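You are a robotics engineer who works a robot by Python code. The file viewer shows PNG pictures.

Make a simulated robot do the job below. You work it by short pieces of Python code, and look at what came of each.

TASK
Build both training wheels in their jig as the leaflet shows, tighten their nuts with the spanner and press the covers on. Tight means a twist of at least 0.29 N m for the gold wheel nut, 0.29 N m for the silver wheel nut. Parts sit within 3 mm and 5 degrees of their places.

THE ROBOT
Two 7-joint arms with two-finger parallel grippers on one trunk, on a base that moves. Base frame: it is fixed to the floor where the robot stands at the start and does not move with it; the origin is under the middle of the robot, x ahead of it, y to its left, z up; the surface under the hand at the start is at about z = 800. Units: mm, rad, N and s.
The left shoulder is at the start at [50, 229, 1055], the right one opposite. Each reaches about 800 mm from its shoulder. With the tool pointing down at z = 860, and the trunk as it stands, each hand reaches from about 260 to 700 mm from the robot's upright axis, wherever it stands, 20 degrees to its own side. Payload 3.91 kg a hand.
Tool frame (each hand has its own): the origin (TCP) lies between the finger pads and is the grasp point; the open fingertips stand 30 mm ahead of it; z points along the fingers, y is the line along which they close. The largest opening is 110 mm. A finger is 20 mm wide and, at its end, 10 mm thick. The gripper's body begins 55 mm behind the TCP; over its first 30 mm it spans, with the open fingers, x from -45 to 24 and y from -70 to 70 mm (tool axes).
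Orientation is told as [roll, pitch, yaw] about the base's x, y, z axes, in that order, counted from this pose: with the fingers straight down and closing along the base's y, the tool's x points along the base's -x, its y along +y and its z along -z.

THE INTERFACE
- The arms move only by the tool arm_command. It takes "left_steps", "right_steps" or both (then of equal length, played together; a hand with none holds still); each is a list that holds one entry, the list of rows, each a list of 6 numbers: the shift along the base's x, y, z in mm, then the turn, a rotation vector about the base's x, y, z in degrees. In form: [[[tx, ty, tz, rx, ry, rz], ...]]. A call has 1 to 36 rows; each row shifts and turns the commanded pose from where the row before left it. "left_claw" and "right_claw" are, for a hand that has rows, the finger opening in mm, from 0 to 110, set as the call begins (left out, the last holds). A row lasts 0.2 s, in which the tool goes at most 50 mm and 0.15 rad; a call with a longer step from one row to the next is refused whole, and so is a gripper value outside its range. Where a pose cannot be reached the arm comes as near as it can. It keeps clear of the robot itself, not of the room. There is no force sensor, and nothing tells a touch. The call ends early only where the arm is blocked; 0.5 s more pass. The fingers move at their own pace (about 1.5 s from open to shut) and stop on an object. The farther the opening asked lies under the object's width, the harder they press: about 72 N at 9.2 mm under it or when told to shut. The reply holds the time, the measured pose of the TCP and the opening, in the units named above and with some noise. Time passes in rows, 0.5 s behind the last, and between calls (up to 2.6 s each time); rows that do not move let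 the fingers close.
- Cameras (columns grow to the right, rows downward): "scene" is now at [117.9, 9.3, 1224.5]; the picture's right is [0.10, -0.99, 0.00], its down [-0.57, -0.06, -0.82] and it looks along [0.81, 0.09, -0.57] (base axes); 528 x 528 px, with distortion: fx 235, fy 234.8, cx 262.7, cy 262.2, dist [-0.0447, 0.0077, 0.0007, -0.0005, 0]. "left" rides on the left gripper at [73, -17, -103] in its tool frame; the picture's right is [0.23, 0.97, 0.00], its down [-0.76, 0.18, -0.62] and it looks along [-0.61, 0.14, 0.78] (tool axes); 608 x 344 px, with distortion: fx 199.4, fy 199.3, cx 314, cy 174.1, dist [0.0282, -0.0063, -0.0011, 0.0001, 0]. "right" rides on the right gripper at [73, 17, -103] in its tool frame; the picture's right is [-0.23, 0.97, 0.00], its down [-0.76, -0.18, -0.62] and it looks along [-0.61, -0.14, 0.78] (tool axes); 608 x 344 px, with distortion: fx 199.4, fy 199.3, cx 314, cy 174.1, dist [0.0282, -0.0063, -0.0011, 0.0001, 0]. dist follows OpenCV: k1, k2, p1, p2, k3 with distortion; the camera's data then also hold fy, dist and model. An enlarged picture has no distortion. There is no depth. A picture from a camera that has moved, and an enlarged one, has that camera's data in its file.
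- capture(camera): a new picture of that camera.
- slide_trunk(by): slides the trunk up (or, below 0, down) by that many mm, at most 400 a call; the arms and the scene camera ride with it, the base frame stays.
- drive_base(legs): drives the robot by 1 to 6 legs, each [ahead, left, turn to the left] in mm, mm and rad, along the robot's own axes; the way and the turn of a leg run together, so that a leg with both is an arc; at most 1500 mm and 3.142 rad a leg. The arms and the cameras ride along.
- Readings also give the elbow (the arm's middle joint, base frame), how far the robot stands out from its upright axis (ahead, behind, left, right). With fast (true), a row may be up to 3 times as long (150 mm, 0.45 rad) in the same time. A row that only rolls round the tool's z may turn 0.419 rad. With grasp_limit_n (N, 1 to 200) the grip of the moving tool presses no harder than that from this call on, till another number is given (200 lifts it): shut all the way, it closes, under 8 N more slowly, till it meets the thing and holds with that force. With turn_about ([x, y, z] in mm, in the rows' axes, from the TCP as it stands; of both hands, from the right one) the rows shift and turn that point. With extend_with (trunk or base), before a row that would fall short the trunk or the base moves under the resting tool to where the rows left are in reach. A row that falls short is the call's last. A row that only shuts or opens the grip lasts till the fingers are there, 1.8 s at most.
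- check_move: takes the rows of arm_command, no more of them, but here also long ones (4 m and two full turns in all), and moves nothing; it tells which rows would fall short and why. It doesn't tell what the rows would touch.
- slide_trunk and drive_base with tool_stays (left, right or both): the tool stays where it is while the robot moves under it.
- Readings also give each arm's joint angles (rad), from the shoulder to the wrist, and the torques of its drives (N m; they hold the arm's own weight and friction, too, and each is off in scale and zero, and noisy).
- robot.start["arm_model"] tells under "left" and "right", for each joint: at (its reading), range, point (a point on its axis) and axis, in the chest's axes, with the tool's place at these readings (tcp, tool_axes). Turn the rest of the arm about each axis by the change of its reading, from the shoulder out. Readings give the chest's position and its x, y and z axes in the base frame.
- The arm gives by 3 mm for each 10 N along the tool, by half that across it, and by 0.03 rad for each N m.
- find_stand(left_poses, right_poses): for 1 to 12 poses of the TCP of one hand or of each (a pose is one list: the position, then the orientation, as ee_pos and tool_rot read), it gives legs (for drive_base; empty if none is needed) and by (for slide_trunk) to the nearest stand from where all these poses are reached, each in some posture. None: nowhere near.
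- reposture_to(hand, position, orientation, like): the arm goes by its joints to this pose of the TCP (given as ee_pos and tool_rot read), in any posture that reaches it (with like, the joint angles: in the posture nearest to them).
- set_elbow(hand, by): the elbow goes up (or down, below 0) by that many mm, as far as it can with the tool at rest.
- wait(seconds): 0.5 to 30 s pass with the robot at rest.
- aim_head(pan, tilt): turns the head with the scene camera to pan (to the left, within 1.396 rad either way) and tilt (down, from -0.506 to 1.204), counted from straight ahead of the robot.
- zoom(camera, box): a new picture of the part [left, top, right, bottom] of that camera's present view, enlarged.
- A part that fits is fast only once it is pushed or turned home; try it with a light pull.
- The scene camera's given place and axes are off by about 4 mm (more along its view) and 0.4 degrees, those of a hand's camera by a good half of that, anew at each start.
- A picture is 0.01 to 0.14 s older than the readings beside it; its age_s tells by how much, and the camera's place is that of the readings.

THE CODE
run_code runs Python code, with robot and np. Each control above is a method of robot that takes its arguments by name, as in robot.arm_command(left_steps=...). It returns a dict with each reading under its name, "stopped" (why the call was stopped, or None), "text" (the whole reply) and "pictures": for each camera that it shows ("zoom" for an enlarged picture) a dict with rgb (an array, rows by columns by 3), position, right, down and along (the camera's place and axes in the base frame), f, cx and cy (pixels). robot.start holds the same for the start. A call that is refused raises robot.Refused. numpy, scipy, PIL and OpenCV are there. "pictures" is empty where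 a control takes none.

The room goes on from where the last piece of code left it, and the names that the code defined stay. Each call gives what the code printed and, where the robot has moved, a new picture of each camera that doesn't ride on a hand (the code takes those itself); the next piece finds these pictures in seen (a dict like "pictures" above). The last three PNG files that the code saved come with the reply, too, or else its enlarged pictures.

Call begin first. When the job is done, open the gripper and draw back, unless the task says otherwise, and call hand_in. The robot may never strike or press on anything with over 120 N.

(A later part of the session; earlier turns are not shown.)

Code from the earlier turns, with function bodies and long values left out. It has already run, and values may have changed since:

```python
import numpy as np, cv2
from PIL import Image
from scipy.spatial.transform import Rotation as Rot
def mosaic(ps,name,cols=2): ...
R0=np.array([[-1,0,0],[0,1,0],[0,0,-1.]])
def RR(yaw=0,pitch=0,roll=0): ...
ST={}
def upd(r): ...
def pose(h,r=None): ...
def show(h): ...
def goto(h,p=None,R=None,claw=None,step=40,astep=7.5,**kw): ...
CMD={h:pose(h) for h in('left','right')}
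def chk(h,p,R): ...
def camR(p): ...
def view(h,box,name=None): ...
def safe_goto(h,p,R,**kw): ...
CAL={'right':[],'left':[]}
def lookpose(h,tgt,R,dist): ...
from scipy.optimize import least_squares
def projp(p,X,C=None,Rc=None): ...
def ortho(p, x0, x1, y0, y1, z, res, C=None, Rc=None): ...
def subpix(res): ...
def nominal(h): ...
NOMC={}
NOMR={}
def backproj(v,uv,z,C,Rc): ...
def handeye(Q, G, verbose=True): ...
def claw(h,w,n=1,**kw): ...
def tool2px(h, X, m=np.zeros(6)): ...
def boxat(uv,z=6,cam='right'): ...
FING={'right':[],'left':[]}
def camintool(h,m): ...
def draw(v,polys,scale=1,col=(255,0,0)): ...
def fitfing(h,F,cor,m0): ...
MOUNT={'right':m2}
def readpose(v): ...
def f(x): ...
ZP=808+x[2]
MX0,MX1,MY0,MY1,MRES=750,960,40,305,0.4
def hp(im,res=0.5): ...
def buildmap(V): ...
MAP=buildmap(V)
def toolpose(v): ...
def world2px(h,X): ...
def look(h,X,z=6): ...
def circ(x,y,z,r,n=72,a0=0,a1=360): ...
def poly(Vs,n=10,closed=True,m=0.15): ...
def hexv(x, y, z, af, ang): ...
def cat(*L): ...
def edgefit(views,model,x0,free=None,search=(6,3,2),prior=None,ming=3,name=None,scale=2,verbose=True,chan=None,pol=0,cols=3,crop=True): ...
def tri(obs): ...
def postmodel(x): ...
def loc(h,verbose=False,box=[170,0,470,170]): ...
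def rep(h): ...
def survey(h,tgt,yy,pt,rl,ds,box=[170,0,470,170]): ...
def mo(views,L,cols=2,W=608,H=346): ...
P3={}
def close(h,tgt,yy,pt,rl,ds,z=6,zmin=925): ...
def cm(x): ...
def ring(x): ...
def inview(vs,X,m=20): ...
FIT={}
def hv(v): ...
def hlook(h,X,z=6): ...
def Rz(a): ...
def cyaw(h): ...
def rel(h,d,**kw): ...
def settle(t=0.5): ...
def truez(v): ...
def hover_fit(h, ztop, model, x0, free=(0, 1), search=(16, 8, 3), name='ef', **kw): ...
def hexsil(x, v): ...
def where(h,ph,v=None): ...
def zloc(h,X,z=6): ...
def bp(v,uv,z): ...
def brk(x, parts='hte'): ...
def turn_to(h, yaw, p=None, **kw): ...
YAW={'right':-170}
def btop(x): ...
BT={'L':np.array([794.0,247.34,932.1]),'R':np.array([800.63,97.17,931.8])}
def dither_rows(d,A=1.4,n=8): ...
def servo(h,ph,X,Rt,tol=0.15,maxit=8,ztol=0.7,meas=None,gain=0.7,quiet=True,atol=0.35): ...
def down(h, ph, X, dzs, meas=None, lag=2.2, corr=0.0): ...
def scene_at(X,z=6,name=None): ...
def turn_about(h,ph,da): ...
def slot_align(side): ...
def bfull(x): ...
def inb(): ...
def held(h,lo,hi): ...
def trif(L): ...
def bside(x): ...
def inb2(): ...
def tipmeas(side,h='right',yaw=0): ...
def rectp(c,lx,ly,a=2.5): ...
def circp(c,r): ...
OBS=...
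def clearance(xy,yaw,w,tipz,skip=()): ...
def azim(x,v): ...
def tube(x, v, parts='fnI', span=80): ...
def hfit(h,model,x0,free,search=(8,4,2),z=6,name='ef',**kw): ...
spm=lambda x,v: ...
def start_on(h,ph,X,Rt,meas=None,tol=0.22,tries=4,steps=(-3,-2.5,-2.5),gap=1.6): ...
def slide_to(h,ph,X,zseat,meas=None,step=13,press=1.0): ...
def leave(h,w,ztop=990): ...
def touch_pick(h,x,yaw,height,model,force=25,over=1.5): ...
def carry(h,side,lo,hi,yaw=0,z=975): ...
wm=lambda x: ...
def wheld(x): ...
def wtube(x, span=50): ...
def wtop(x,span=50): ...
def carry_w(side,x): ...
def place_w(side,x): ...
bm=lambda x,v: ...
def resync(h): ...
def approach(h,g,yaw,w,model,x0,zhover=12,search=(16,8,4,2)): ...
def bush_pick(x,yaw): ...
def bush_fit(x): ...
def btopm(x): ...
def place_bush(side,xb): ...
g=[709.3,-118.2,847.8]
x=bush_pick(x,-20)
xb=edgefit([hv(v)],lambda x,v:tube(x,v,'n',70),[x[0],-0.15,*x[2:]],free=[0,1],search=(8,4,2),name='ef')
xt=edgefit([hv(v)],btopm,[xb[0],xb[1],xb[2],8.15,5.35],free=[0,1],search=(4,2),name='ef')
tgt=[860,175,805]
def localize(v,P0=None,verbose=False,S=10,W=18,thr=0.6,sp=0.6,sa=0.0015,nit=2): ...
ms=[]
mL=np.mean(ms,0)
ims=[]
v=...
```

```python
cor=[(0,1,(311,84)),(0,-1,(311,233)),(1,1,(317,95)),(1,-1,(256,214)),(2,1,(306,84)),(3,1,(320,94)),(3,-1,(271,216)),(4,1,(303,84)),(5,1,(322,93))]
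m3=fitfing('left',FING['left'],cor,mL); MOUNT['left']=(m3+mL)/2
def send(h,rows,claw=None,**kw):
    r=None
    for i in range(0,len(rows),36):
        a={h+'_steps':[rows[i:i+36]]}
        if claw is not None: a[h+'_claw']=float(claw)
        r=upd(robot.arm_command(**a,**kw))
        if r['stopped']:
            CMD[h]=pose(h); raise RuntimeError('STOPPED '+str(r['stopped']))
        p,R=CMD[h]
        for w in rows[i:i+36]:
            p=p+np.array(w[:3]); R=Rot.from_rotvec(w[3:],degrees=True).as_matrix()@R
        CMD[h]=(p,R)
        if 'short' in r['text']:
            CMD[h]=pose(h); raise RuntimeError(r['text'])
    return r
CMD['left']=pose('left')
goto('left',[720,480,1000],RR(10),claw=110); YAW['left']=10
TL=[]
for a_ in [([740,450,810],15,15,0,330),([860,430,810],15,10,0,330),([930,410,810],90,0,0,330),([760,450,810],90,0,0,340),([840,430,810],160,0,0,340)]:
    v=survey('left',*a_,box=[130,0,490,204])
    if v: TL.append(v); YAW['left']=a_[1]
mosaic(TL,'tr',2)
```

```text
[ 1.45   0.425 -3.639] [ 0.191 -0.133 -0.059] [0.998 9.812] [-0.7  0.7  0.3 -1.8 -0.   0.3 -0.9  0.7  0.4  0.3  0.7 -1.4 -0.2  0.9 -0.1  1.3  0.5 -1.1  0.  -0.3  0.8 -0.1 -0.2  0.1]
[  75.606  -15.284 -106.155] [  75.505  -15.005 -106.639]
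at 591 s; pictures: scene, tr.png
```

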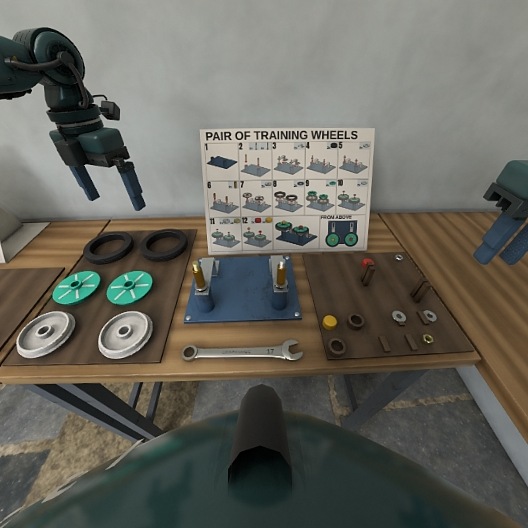

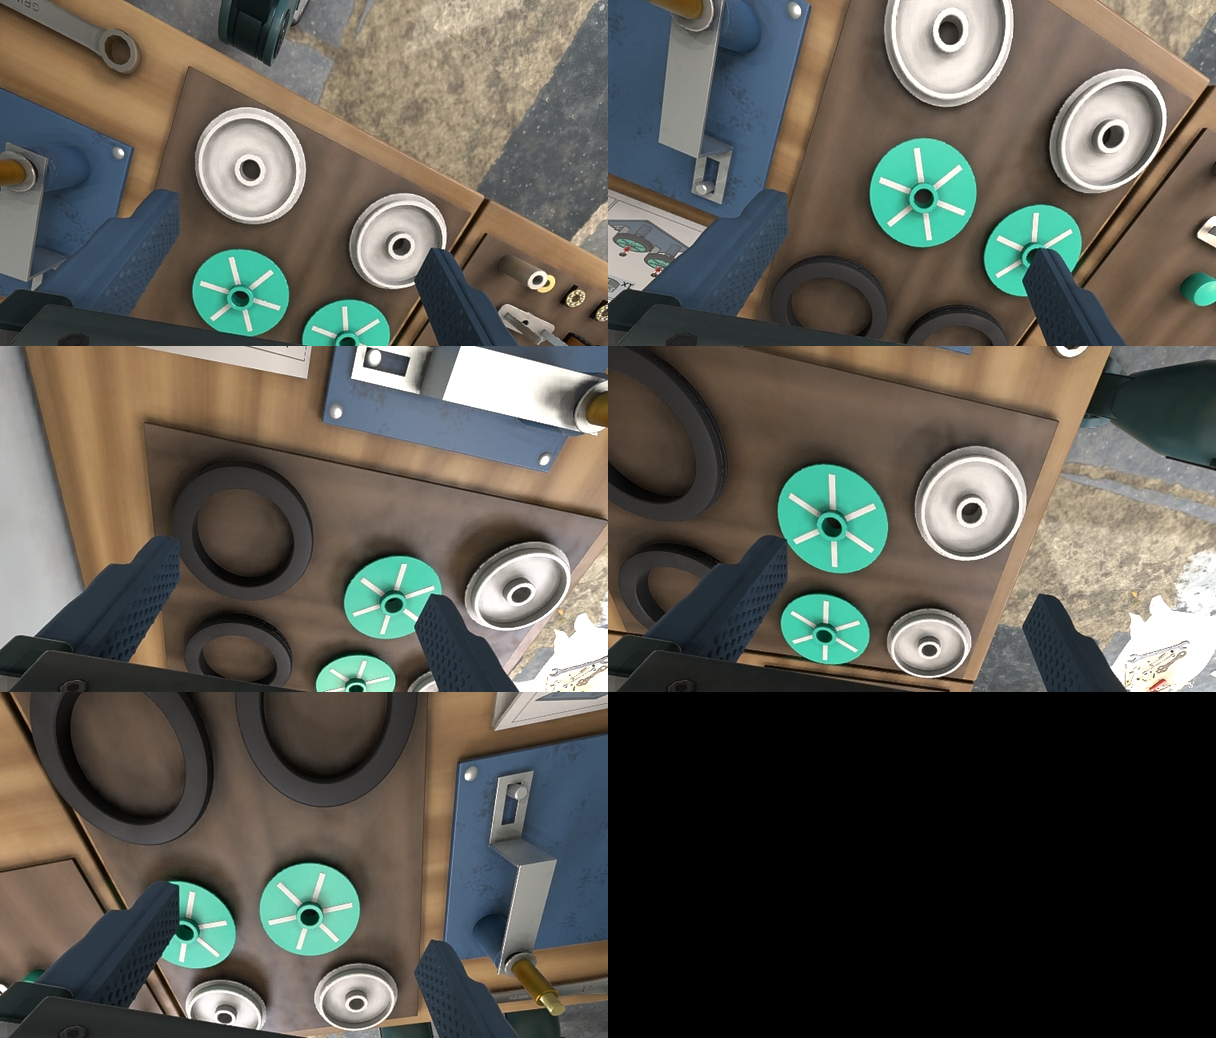

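```python
pk=dict(rim1=[(250,170),(950,30),(521,593),(971,511),(357,1003)],rim2=[(401,245),(1112,136),(928,649),(224,1018)],
gr1=[(240,298),(924,198),(394,604),(832,527),(310,917)],gr2=[(824,636),(187,933),(355,689)],
ty1=[(243,533),(828,310)],ty2=[(238,656),(122,752)])
for n,L in pk.items():
    ob=mo(TL,L); X=tri(ob); P3[n]=X
    print(n,X,[float(np.round(np.linalg.norm(projp(v,X,*v['P'])[0]-uv),1)) for v,uv in ob])
CV=[]
CV.append(look('left',P3['gr1'],4)); CV.append(look('left',P3['rim1'],4))
v=close('left',[930,380,815],160,0,0,300,z=3); CV.append(v)
v=close('left',P3['rim1'],90,0,0,260,z=3); CV.append(v)
v=close('left',P3['gr1'],15,-15,0,280,z=3); CV.append(v); CV.append(look('left',P3['rim1'],3)); YAW['left']=15
mosaic(CV,'tr',2)
s=scene_at(P3['gr1'],6); s2=scene_at(P3['rim1'],5); s3=scene_at(P3['ty1'],6); mosaic([s,s2,s3],'v',3)
```

```text
rim1 [724.188 386.259 825.124] [0.8, 0.6, 0.2, 0.2, 0.2]
rim2 [721.485 541.585 825.196] [1.2, 1.3, 1.3, 0.9]
gr1 [837.982 425.905 825.824] [0.1, 0.4, 0.2, 0.8, 0.3]
gr2 [838.025 546.502 828.461] [1.3, 1.5, 1.4]
ty1 [991.272 392.576 814.483] [0.7, 0.5]
ty2 [982.469 554.002 798.858] [0.2, 0.4]
at 598 s; pictures: scene, tr.png, v.png
```

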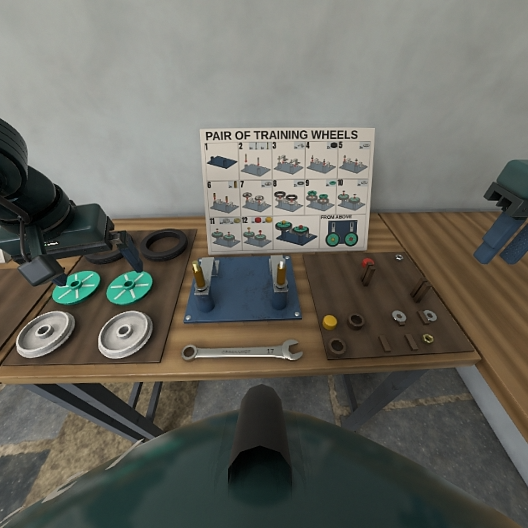

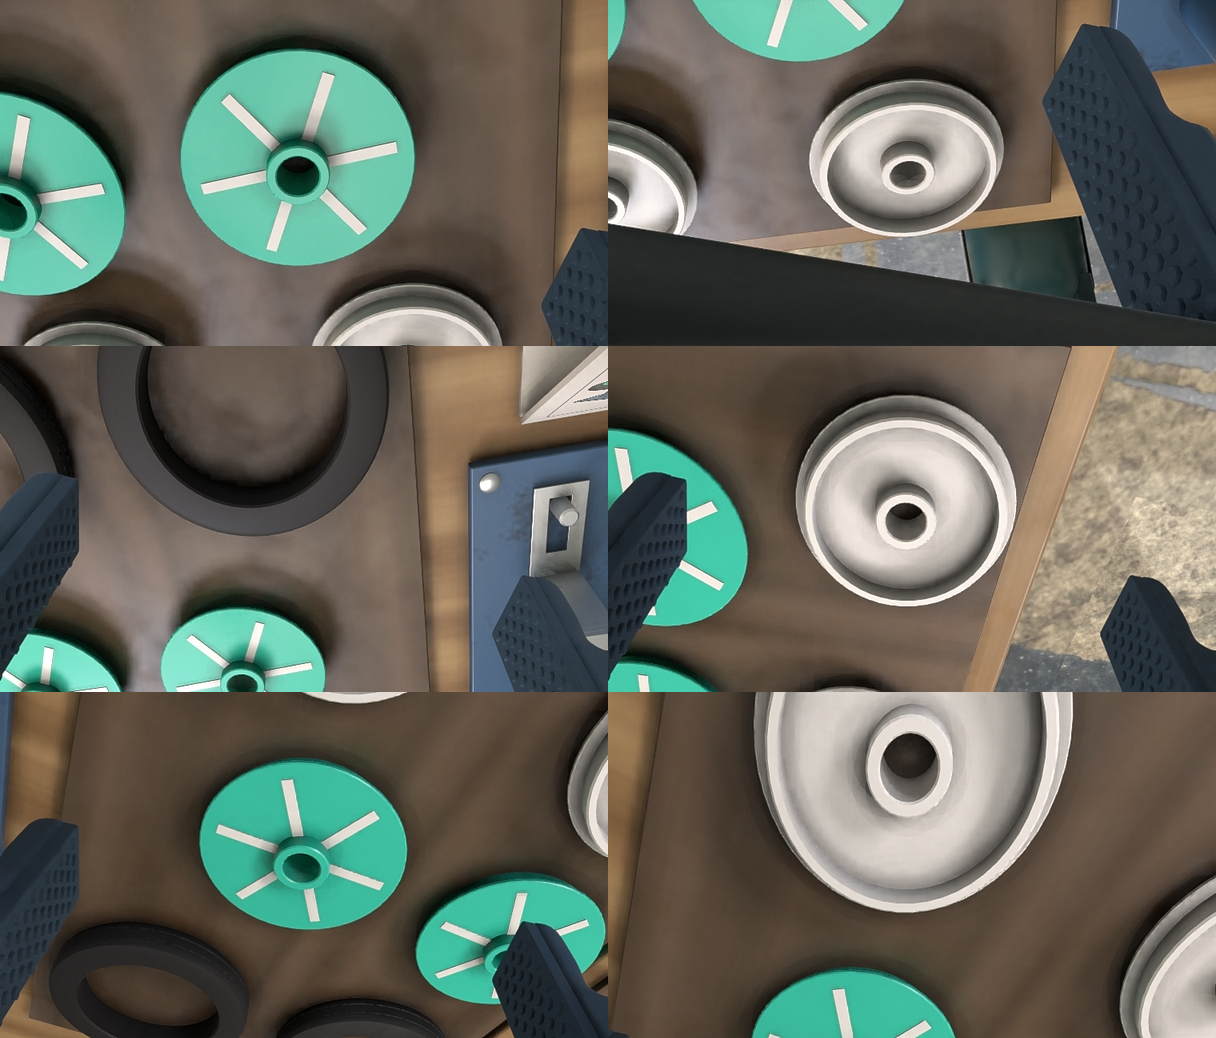

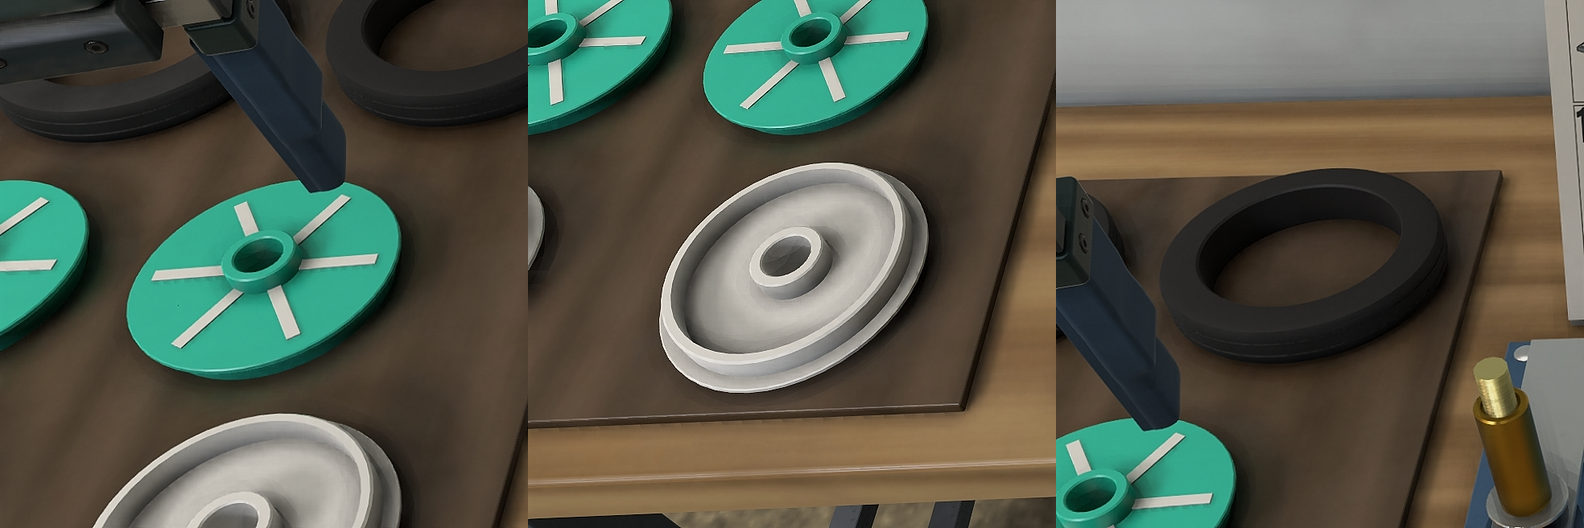

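```python
EF=[]
for uv in[(906-608,420-346),(906-608,607-346),(906-608,428-346),(906-608,495-346),(906-608,503-346)]: print(np.linalg.norm(bp(CV[3],uv,826)[:2]-P3['rim1'][:2]))
print(np.linalg.norm(bp(CV[3],(906-608,396-346),814)[:2]-P3['rim1'][:2]))
def rimm(x): return cat(circ(x[0],x[1],x[2],x[3],36),circ(x[0],x[1],x[2],x[4],36),circ(x[0],x[1],x[2],x[5],60),circ(x[0],x[1],x[2],x[6],60))
FIT['rim1']=edgefit([CV[1],CV[3],CV[5]],rimm,[*P3['rim1'],12,8.6,43,40],search=(4,3,2),name='ef',cols=4)
def grm(x): return cat(circ(x[0],x[1],x[2],x[3],36),circ(x[0],x[1],x[2],x[4],36),circ(x[0],x[1],x[5],x[6],90))
FIT['gr1']=edgefit([CV[0],CV[4]],grm,[*P3['gr1'],12,8.6,819,47],search=(6,3,2),name='ef',cols=4)
def tym(x): return cat(circ(x[0],x[1],x[2],x[3],90),circ(x[0],x[1],x[2],x[4],90))
for uv in[(245,535-346),(245,507-346),(98,380-346),(137,380-346),(388,380-346),(348,380-346)]: print(bp(CV[2],uv,828))
```

```text
41.27033429076758
44.00231008716261
38.28253675532302
11.225746186695668
7.730815154417325
46.710553299653554
fit [724.186 387.144 825.941  12.603   8.857  42.569  39.467] n 521 med px 0.37 inl 0.9
fit [838.072 426.272 825.769  12.657   8.824 817.711  48.044] n 324 med px 0.33 inl 0.98
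[932.367 406.684 828.   ]
[946.301 403.994 828.   ]
[1007.526  452.562  828.   ]
[1005.563  436.927  828.   ]
[992.91  336.188 828.   ]
[994.928 352.255 828.   ]
at 598 s; pictures: ef.png
```

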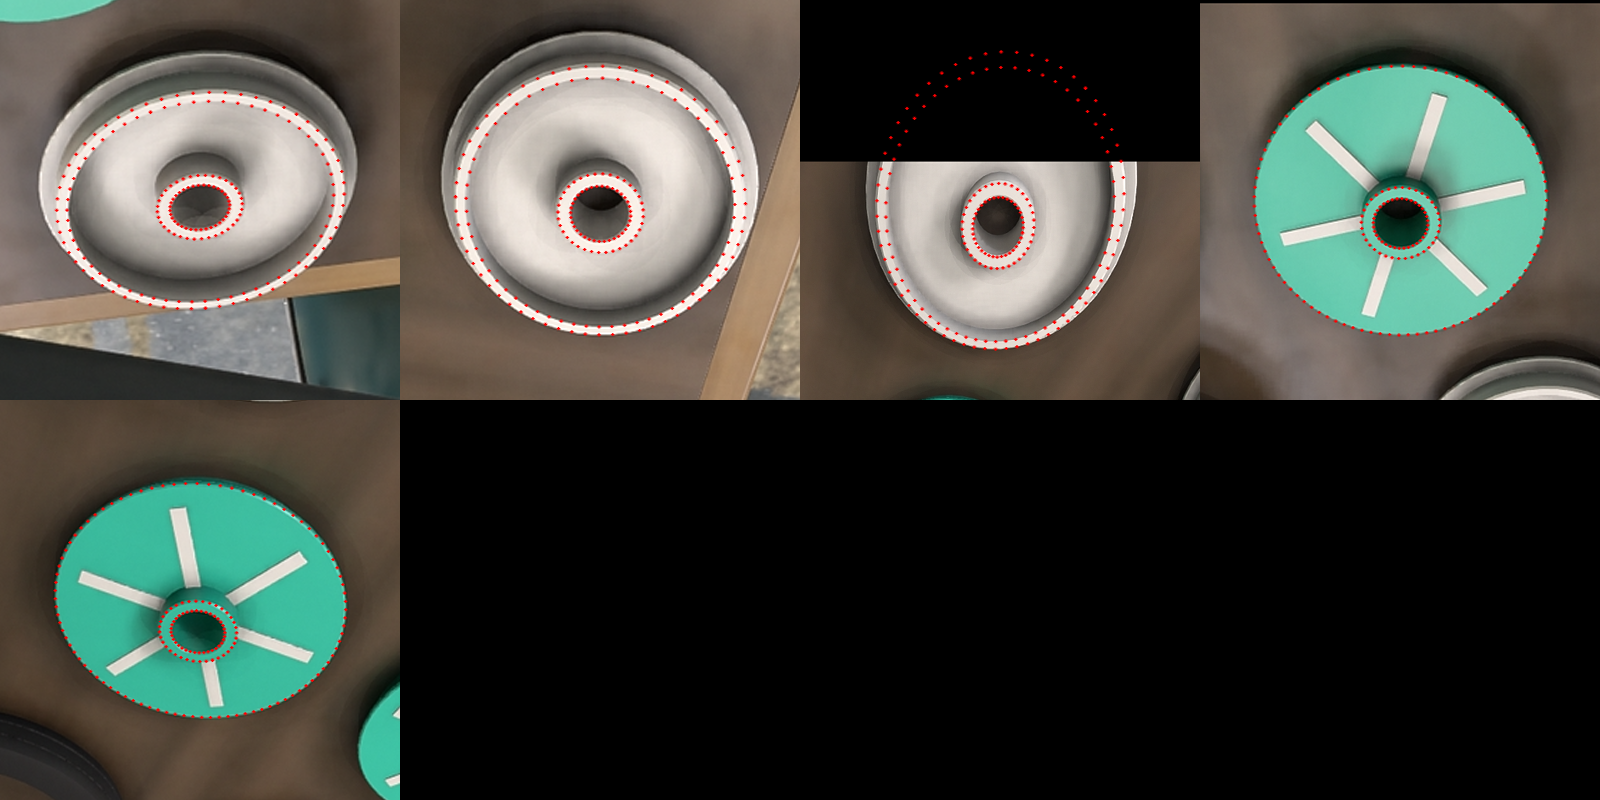

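```python
AZ=13
def hubm(x): return cat(circ(x[0],x[1],x[2],x[3],48),circ(x[0],x[1],x[2],x[4],48))
goto('left',[800,420,990],RR(15)); YAW['left']=15
EF=[]
g=[724.2,387.1,826]
x=approach('left',g,15,40,hubm,[12.6,8.85])
v=hlook('left',x[:3],2.6)
xr=edgefit([hv(v)],rimm,[*x,42.6,39.5],free=[0,1,3,4,5,6],search=(4,3,2),name='ef'); print(toolpose(v)[0])
```

```text
resync [-0.8 -0.6 -0.5] [ 0.07 -0.28 -0.1 ]
fit [ -0.463  -0.464 -42.442  12.6     8.85 ] n 80 med px 1.11 inl 0.46
fit [ -0.47   -0.856 -42.442  12.886   8.691  43.075  39.497] n 172 med px 0.31 inl 0.83
[725.142 387.263 868.446]
at 603 s; pictures: scene, ef.png
```

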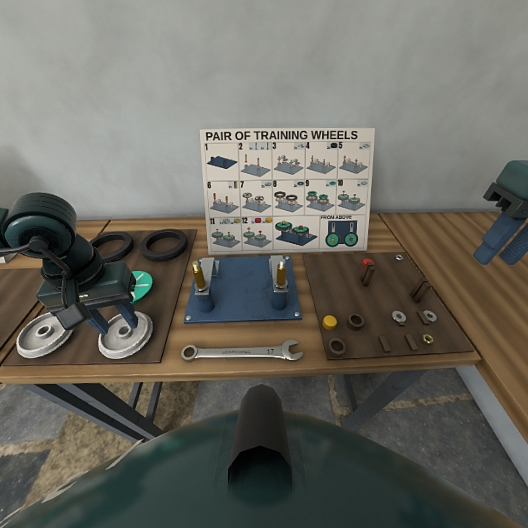

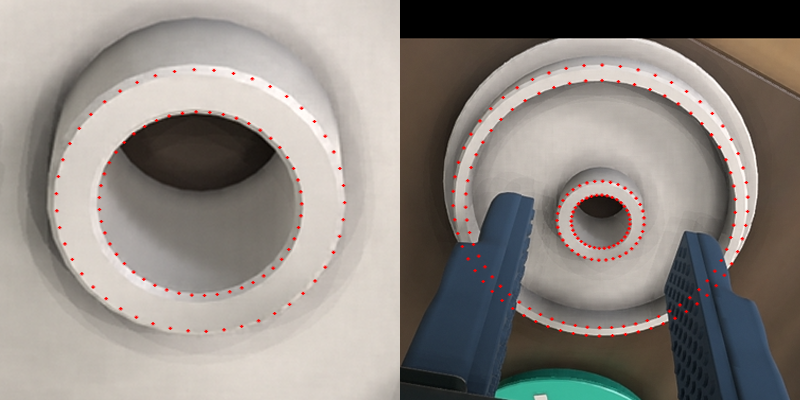

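```python
def rimh(x):
    # x,y,z,pitch,roll
    A=Rot.from_euler('xy',[x[4],x[3]],degrees=True).as_matrix(); a=AZ
    P,T=cat(circ(0,0,-.5,13,20,a-45,a+45),circ(0,0,-.5,8.6,30,a+180-80,a+180+80),circ(0,0,-20.5,8.6,20,a-40,a+40),
            circ(0,0,-.3,39.5,50,a+180-85,a+180+85),circ(0,0,-.5,43,20,a-22,a+22),circ(0,0,-12.6,48,40,a+180-70,a+180+70))
    return P@A.T+np.array(x[:3]),T@A.T
def hub_pick(x,yaw,depth,force=35):
    rel('left',Rz(yaw)@[x[0],x[1],0]+[0,0,x[2]+30-depth],step=7); settle()
    v,x2=hfit('left',lambda x:cat(circ(x[0],x[1],x[2]-.5,13,30,AZ-80,AZ+80),circ(x[0],x[1],x[2]-.5,8.6,30,AZ+100,AZ+260)),[0,0,depth-30],(0,1),search=(12,6,3,2))
    assert np.linalg.norm(x2[:2])<2.5
    if abs(x2[1])>0.5: rel('left',Rz(yaw)@[x2[0]*.7,x2[1],0])
    claw('left',0,grasp_limit_n=force); settle(); show('left'); rel('left',[0,0,20],step=6); held('left',23,27); settle()
    return x2
EF=[]
x=hub_pick(xr,15,8)
v=hlook('left',[-10,0,-24],2.4)
xr=edgefit([hv(v)],rimh,[x[0],0,-22,0,0],search=(6,4,2),name='ef',crop=False,scale=1.5)
```

```text
fit [  0.277  -0.074 -22.   ] n 60 med px 0.2 inl 1.0
left [725.6 387.1 848.4] [-0.    -0.286 14.897] w 24.5 q [ 1.97  1.15 -2.1   2.28 -1.55  1.35 -1.8 ] t 606.5
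fit [  0.175   0.139 -21.747   0.384  -0.235] n 179 med px 0.22 inl 0.93
at 608 s; pictures: scene, ef.png
```

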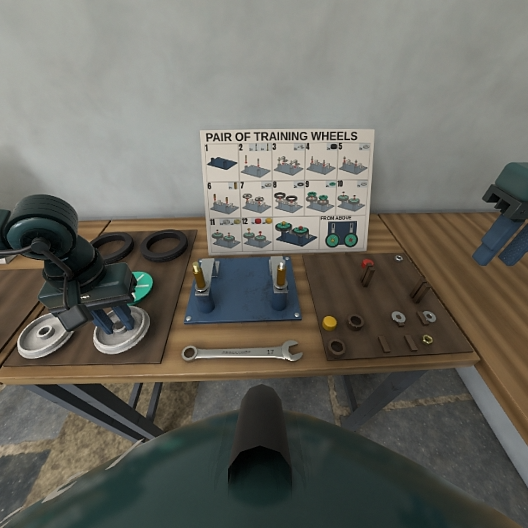

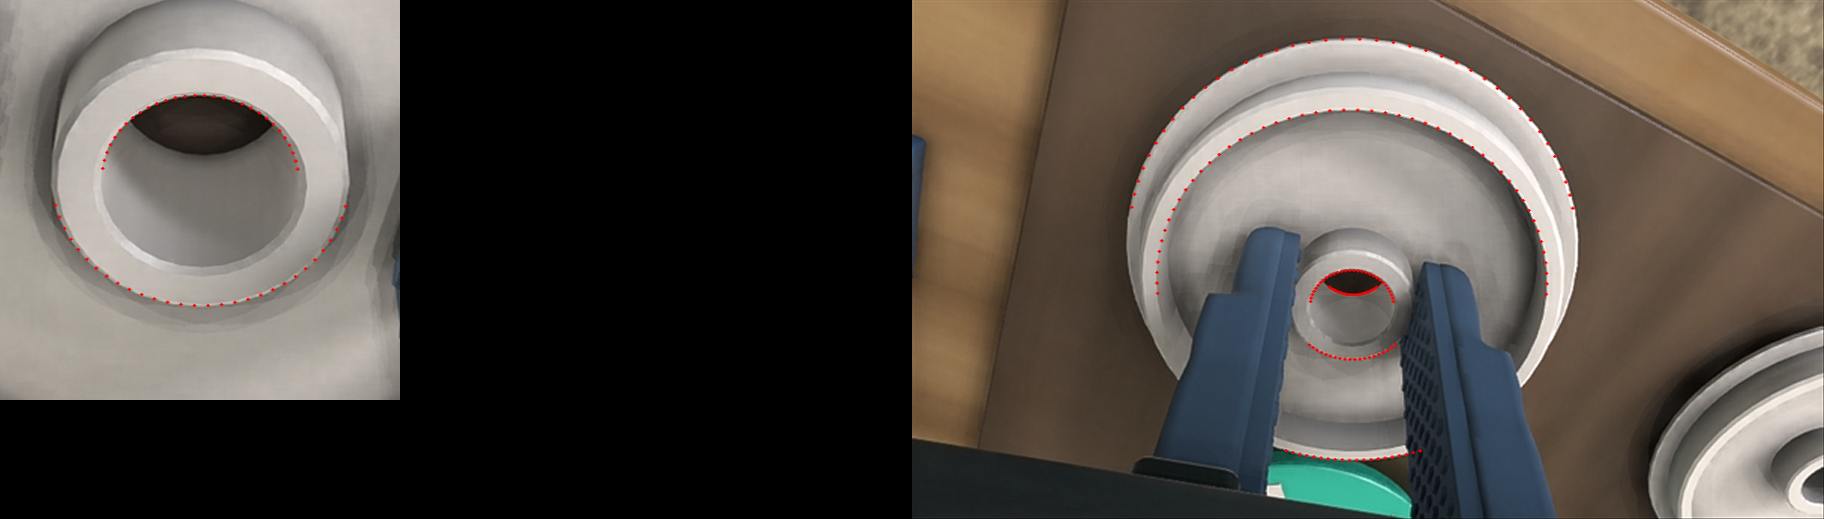

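```python
def loc(h,verbose=False,box=None):
    v=view(h,box or LBOX[h]); localize(v,verbose=verbose); return v
LBOX={'right':[170,0,470,170],'left':[140,0,490,198]}
def carry_l(side,yaw,lo,hi,z=990):
    goto('left',[*CMD['left'][0][:2],1005],step=25); held('left',lo,hi)
    turn_to('left',yaw,[*BT[side][:2],1005]); held('left',lo,hi); resync('left')
    goto('left',[*BT[side][:2],z],RR(yaw),step=10); settle(); held('left',lo,hi)
carry_l('R',15,23,27); EF=[]
v=hlook('left',[-10,0,-24],2.4)
xr=edgefit([hv(v)],rimh,xr,search=(6,4,2),name='ef',crop=False,scale=1)
ph=np.array([xr[0],xr[1],xr[2]-21])
e=servo('left',ph,[*BT['R'][:2],938],RR(15),tol=0.8,ztol=1.5)
X=np.array([*BT['R'][:2],918.])
rel('left',[0,0,-14],step=6)
ok=start_on('left',ph,X,RR(15),tol=0.22)
EF.append(loc('left',True)['rgb']); EF.append(hlook('left',[0,0,-22])['rgb']); mosaic(EF,'ef',3)
```

```text
resync [-1.437 -0.242  0.4  ] [-0.    0.24 -0.1 ]
fit [  0.214   0.129 -21.69    0.433  -0.219] n 176 med px 0.26 inl 0.93
  it 3 err [-0.362 -0.374 -0.849] ang [-0.13 -0.05  0.12] 56
  it 1 err [-0.12  -0.552  0.078] ang [-0.12 -0.04  0.18] 59
  it 3 err [ 0.135 -0.15   0.169] ang [-0.08 -0.08  0.1 ] 61
  at [ 0.046  0.772 -1.264] z 916.7 lag 0.4 61
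  at [-0.16   0.456 -4.546] z 913.5 lag -0.4 68
  at [ 0.018  0.021 -7.113] z 910.9 lag -0.5 63
loc n 65 med 0.08211648303148422 [-0.502  0.974 -0.297] [-0.017 -0.083 -0.095]
at 620 s; pictures: scene, ef.png
```

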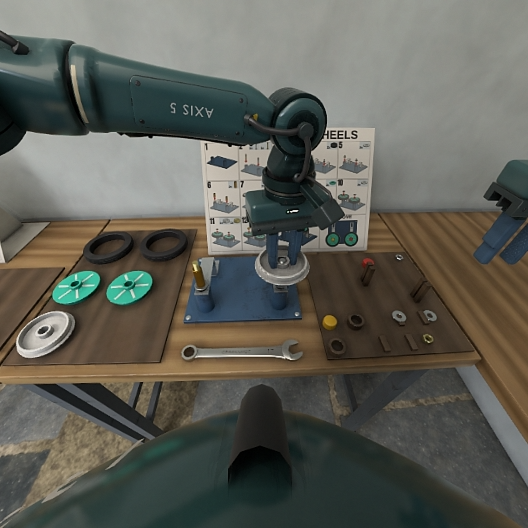

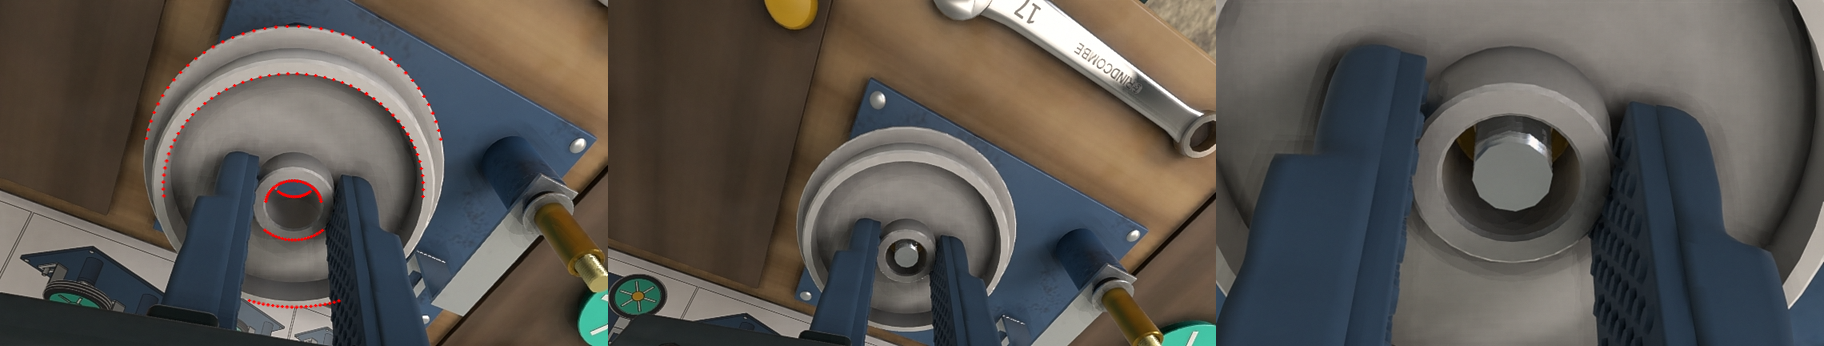

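```python
ok=slide_to('left',ph,X,875.2,press=2); assert ok
leave('left',38,1000); settle(); EF=[look('left',[*BT['R'][:2],900],3)['rgb']]
g=[721.5,542.2,826]
x=approach('left',g,25,40,hubm,[12.8,8.7])
x=hub_pick(x,25,8)
v=hlook('left',[-10,0,-24],2.4)
xr=edgefit([hv(v)],rimh,[x[0],0,-22,0,0],search=(6,4,2),name='ef',crop=False,scale=1)
```

```text
at [ -0.161   0.791 -19.113] z 898.9 lag -1.1 65
  at [  0.361  -0.506 -30.155] z 887.8 lag -1.2 76
  at [  0.406  -0.086 -40.376] z 877.6 lag -0.5 60
  at [  0.145   0.02  -43.822] z 874.2 lag 0.5 62
  resync [ 2.6 -0.3 -1.1] [-0.09 -0.04 -0.32]
fit [  0.508  -1.648 -45.112  12.8     8.7  ] n 78 med px 0.44 inl 0.72
fit [  0.377  -0.094 -22.   ] n 48 med px 0.69 inl 0.58
left [721.6 543.3 845.9] [ 0.115  0.286 24.694] w 23.2 q [ 2.02  1.58 -2.09  2.08 -1.6   1.51 -2.21] t 636.2
fit [ -0.877   0.129 -19.657  -0.103  -0.003] n 180 med px 0.25 inl 0.89
at 638 s; pictures: scene, ef.png
```

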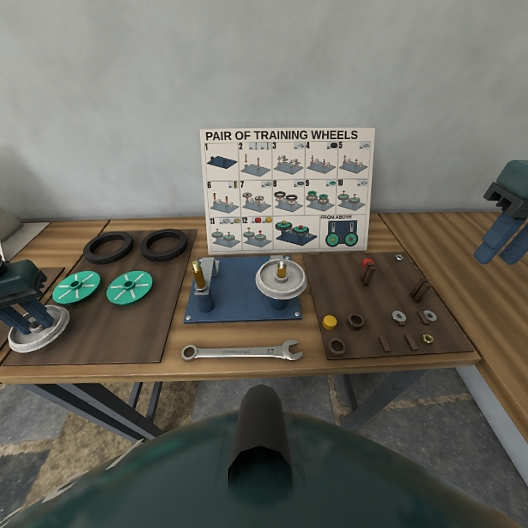

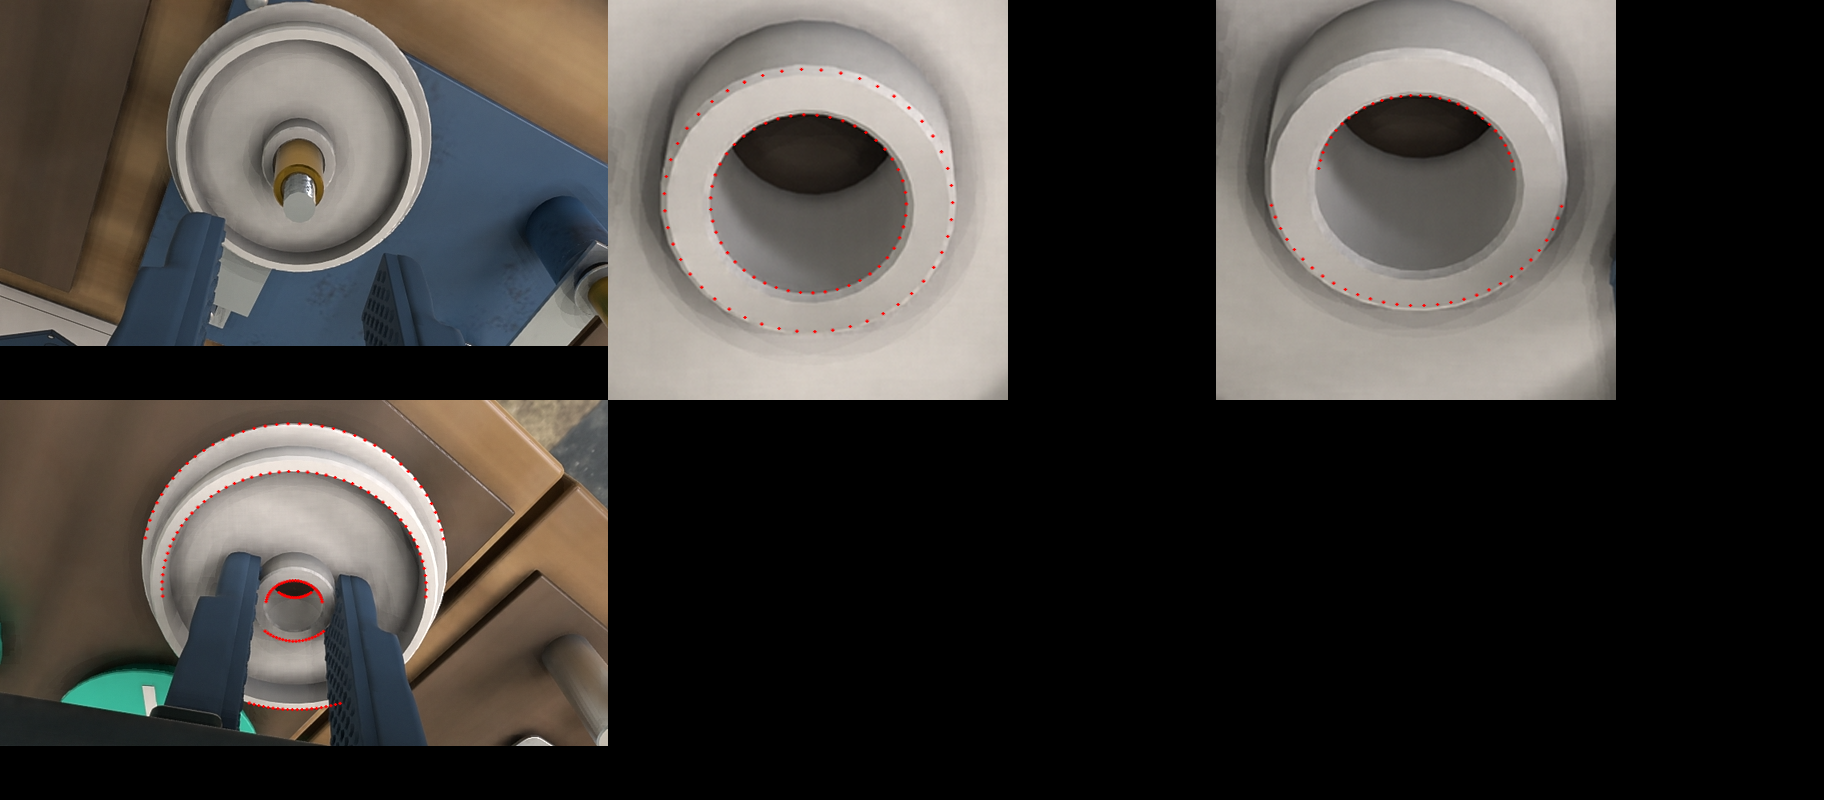

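```python
goto('left',[*CMD['left'][0][:2],1005],step=25); turn_to('left',10,[760,400,1005])
carry_l('L',-15,22,27); EF=[]
v=hlook('left',[-10,0,-24],2.4)
xr=edgefit([hv(v)],rimh,xr,search=(6,4,2),name='ef',crop=False,scale=1)
ph=np.array([xr[0],xr[1],xr[2]-21])
e=servo('left',ph,[*BT['L'][:2],938],RR(-15),tol=0.8,ztol=1.5)
X=np.array([*BT['L'][:2],918.])
rel('left',[0,0,-14],step=6)
ok=start_on('left',ph,X,RR(-15),tol=0.22); assert ok
EF.append(loc('left',True)['rgb']); EF.append(hlook('left',[0,0,-22])['rgb']); mosaic(EF,'ef',3)
v=hlook('left',[-10,0,-24],2.4); x2=edgefit([hv(v)],rimh,xr,search=(6,4,2)); assert np.abs(x2-xr).max()<1.2
ok=slide_to('left',ph,X,874.8,press=2.5); assert ok
leave('left',38,1000); settle(); EF.append(look('left',[*BT['L'][:2],900],3)['rgb']); mosaic(EF,'ef',2)
```

```text
resync [0.929 1.469 1.5  ] [-0.14  0.16  0.05]
fit [ -0.866   0.132 -23.018  -0.107  -0.339] n 179 med px 0.25 inl 0.9
  it 2 err [ 0.516 -0.365 -0.15 ] ang [ 0.12 -0.17 -0.01] 111
  it 1 err [ 0.295  0.024 -0.771] ang [ 0.1  -0.13  0.02] 115
  it 2 err [-0.133  0.145 -0.199] ang [ 0.02 -0.14 -0.02] 121
  at [ 0.753 -0.049  0.56 ] z 918.6 lag 1.8 123
  at [ 0.512 -0.175  0.223] z 918.2 lag 4.0 124
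  blocked; retry
  it 7 err [-0.081 -0.011 -0.433] ang [ 0.02 -0.12 -0.  ] 119
  at [ 0.361 -0.373 -0.611] z 917.4 lag 0.5 127
  at [ 0.408 -0.544 -3.42 ] z 914.6 lag 0.2 125
  at [-0.506 -0.512 -6.581] z 911.4 lag -0.5 125
loc n 124 med 0.0489493442390625 [0.606 1.245 0.254] [-0.045 -0.11   0.001]
fit [ -0.879   0.129 -22.997  -0.069  -0.408] n 166 med px 0.18 inl 0.94
  at [  0.754  -0.457 -18.041] z 900.0 lag -0.3 136
  at [ -0.417   0.089 -29.726] z 888.3 lag -0.8 149
  at [ -0.409   0.192 -40.481] z 877.5 lag -0.4 152
  at [ -0.268   0.205 -43.047] z 875.0 lag 2.7 156
at 660 s; pictures: scene, ef.png
```

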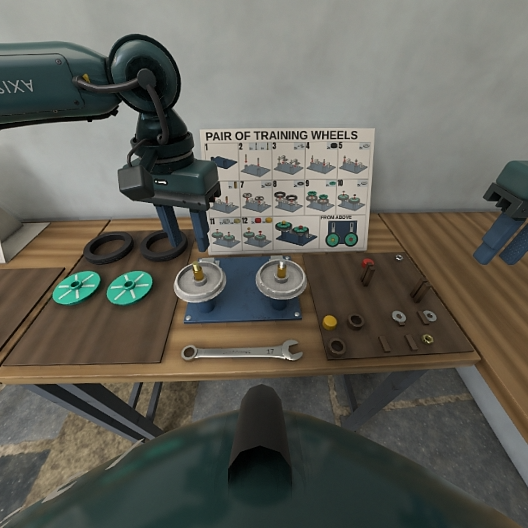

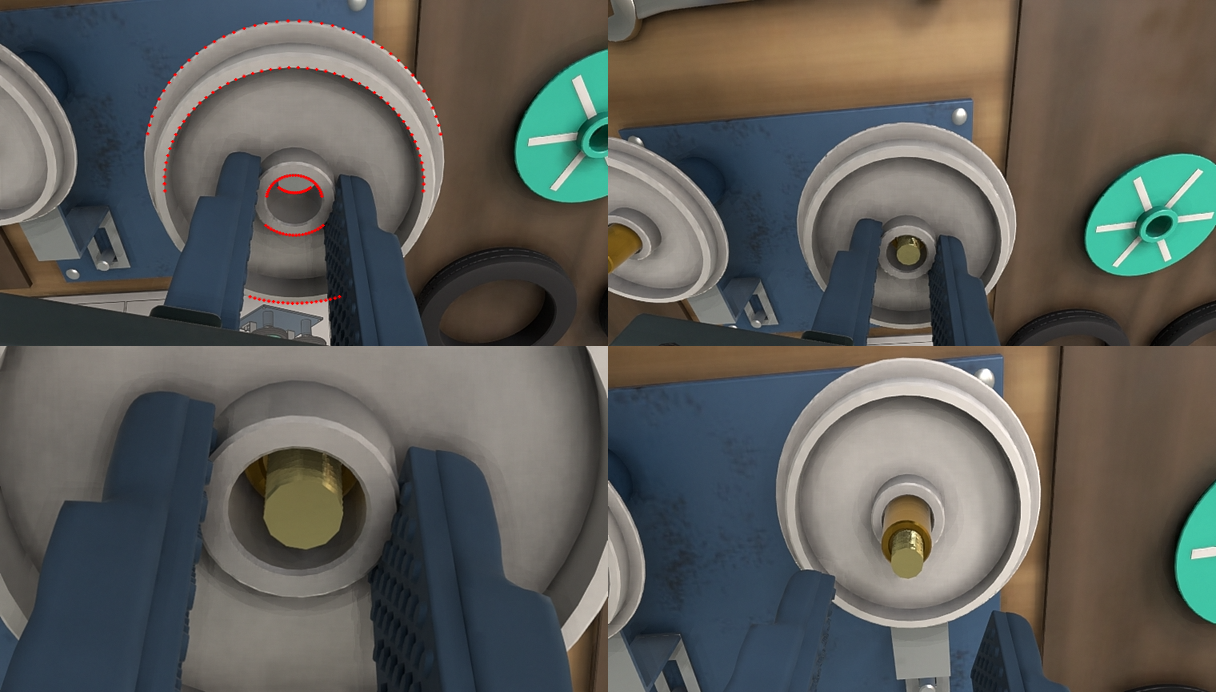

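```python
WLOG=[]
def upd(r):
    for k,v in r.items():
        if k not in('pictures','text'): ST[k]=v
    if 'left_gripper_width' in r: WLOG.append((r['time_s'],r['left_gripper_width'],r['right_gripper_width']))
    return r
claw('left',110); turn_to('left',30,[830,440,1000])
TY=[]
for a_ in [([985,395,820],20,-5,0,280),([980,550,820],40,-5,0,280),([980,550,820],110,0,0,300),([985,395,820],100,0,0,300)]:
    v=close('left',*a_,z=2.6)
    if v: TY.append(v); YAW['left']=a_[1]
mosaic(TY,'tr',2)
for pp in([990,394,848],[982,552,848]):
    for yy in (20,60,90): print(pp,yy,chk('left',pp,RR(yy)))
```

```text
[990, 394, 848] 20 every row is in reach
[990, 394, 848] 60 every row is in reach
[990, 394, 848] 90 every row is in reach
[982, 552, 848] 20 every row is in reach
[982, 552, 848] 60 every row is in reach
[982, 552, 848] 90 every row is in reach
at 671 s; pictures: scene, tr.png
```

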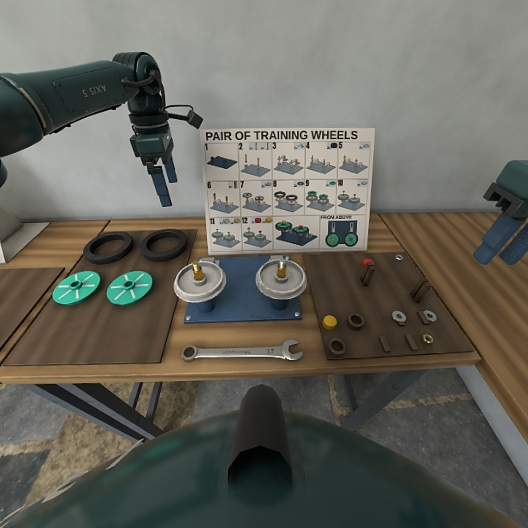

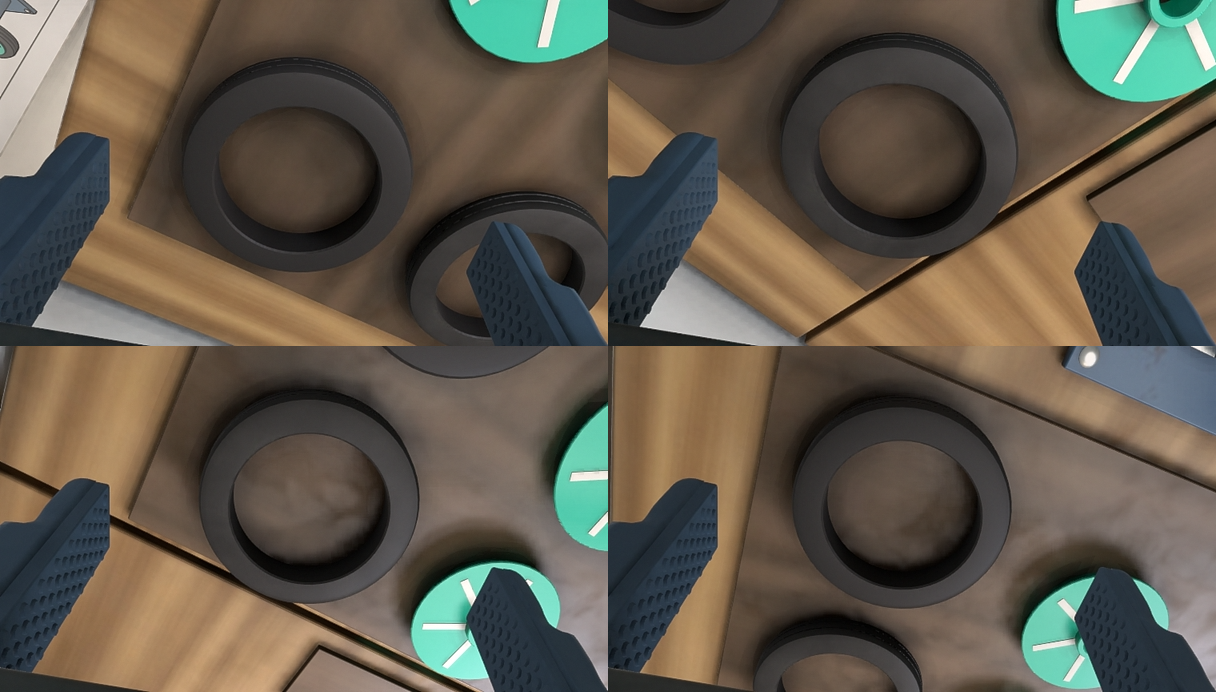

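```python
def tyre(x,v):
    a=AZV if 'az' not in v else v['az']
    return cat(circ(x[0],x[1],x[2],x[4],120),circ(x[0],x[1],x[2]-1.5,x[3],50,a-80,a+80))
for v,y in zip(TY,(20,40,110,100)): v['az']=y+13
t1=tri([(TY[0],(298,177)),(TY[3],(902-608,511-346))]); t2=tri([(TY[1],(902-608,158)),(TY[2],(309,507-346))]); print(t1,t2)
EF=[]
FIT['ty1']=edgefit([TY[0],TY[3]],tyre,[t1[0],t1[1],825,59,43],search=(8,5,3,2),name='ef',cols=4,ming=2)
FIT['ty2']=edgefit([TY[1],TY[2]],tyre,[t2[0],t2[1],825,59,43],search=(8,5,3,2),name='ef',cols=4,ming=2)
```

```text
[989.613 396.012 814.771] [978.445 542.995 814.576]
fit [988.943 396.056 826.428  60.217  43.944] n 340 med px 0.44 inl 0.78
fit [978.711 542.234 827.126  60.181  43.704] n 329 med px 0.68 inl 0.67
at 671 s; pictures: ef.png
```

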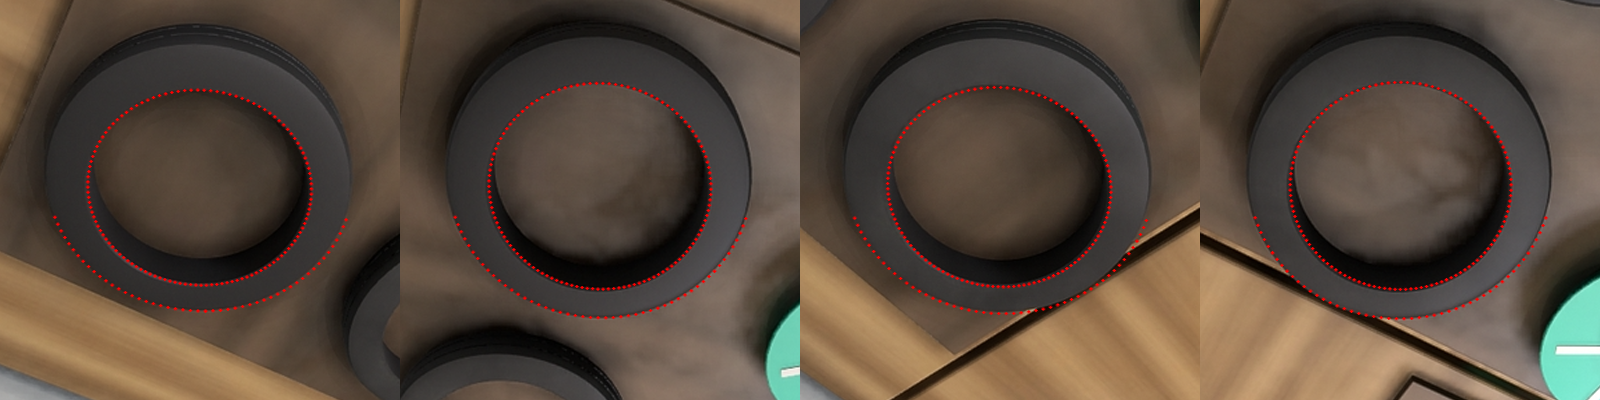

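```python
def tyh(x):
    # x,y,ztop,pitch,roll,ri,ro,h
    A=Rot.from_euler('xy',[x[4],x[3]],degrees=True).as_matrix(); a=AZ
    P,T=cat(circ(0,0,-.4,x[5],70,a+180-75,a+180+75),circ(0,0,-x[7]+.4,x[5],16,a-14,a+14),circ(0,0,-x[7]+2,x[6],50,a+180-40,a+180+40))
    return P@A.T+np.array(x[:3]),T@A.T
g=[989,396,825.5]; EF=[]
turn_to('left',20,[g[0]-60,g[1],990],claw=50); resync('left')
goto('left',[g[0],g[1],930],RR(20),step=25); goto('left',[g[0],g[1],868],step=12); settle()
v=hlook('left',[-8,0,-45],2.2); p,R=toolpose(v); x0=R0@R.T@(np.array(g)-p); print(x0)
def tyflat(x): return cat(circ(x[0],x[1],x[2]-.4,x[3],70,AZ+180-85,AZ+180+85),circ(x[0],x[1],x[2]-x[4]+.4,x[3],40,AZ-80,AZ+80))
x=edgefit([hv(v)],tyflat,[*x0,43.6,20],free=[0,1,3,4],search=(8,5,3,2),name='ef',crop=False,scale=1.5)
```

```text
resync [0.1 0.4 1.2] [-0.04  0.11  0.05]
[ -0.061  -1.686 -41.434]
fit [  0.287  -0.588 -41.434  44.114  19.662] n 97 med px 0.35 inl 0.84
at 678 s; pictures: scene, ef.png
```

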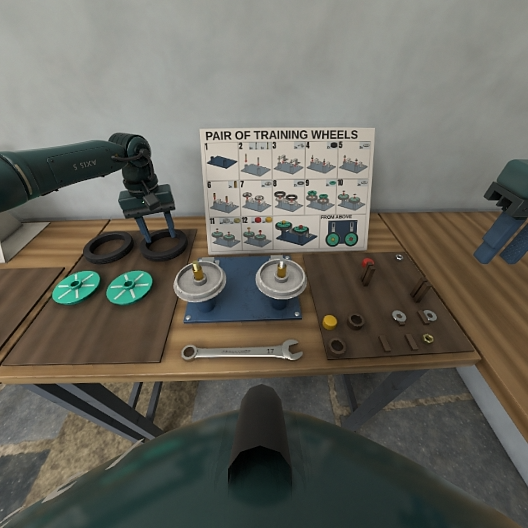

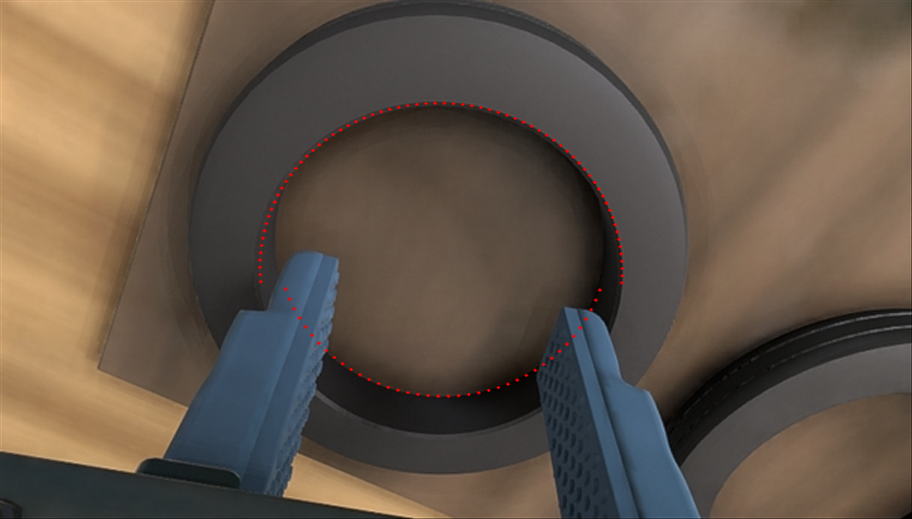

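```python
rel('left',Rz(20)@[x[0],x[1],0]+[0,0,x[2]+30-8.5],step=6); settle(); show('left')
for w in(60,65,70,74):
    claw('left',w,grasp_limit_n=45); settle(); print(w,ST['left_gripper_width'])
    if ST['left_gripper_width']<w-4: break
v=hlook('left',[-8,0,-25],2.0); Image.fromarray(v['rgb']).save('v.png')
```

```text
left [988.3 397.1 846.4] [ 0.     0.115 20.054] w 49.6 q [ 1.68  0.53 -1.88  0.98 -1.35  1.41 -2.37] t 679.7
60 59.8
65 64.7
70 67.3
74 68.9
at 689 s; pictures: scene, v.png
```

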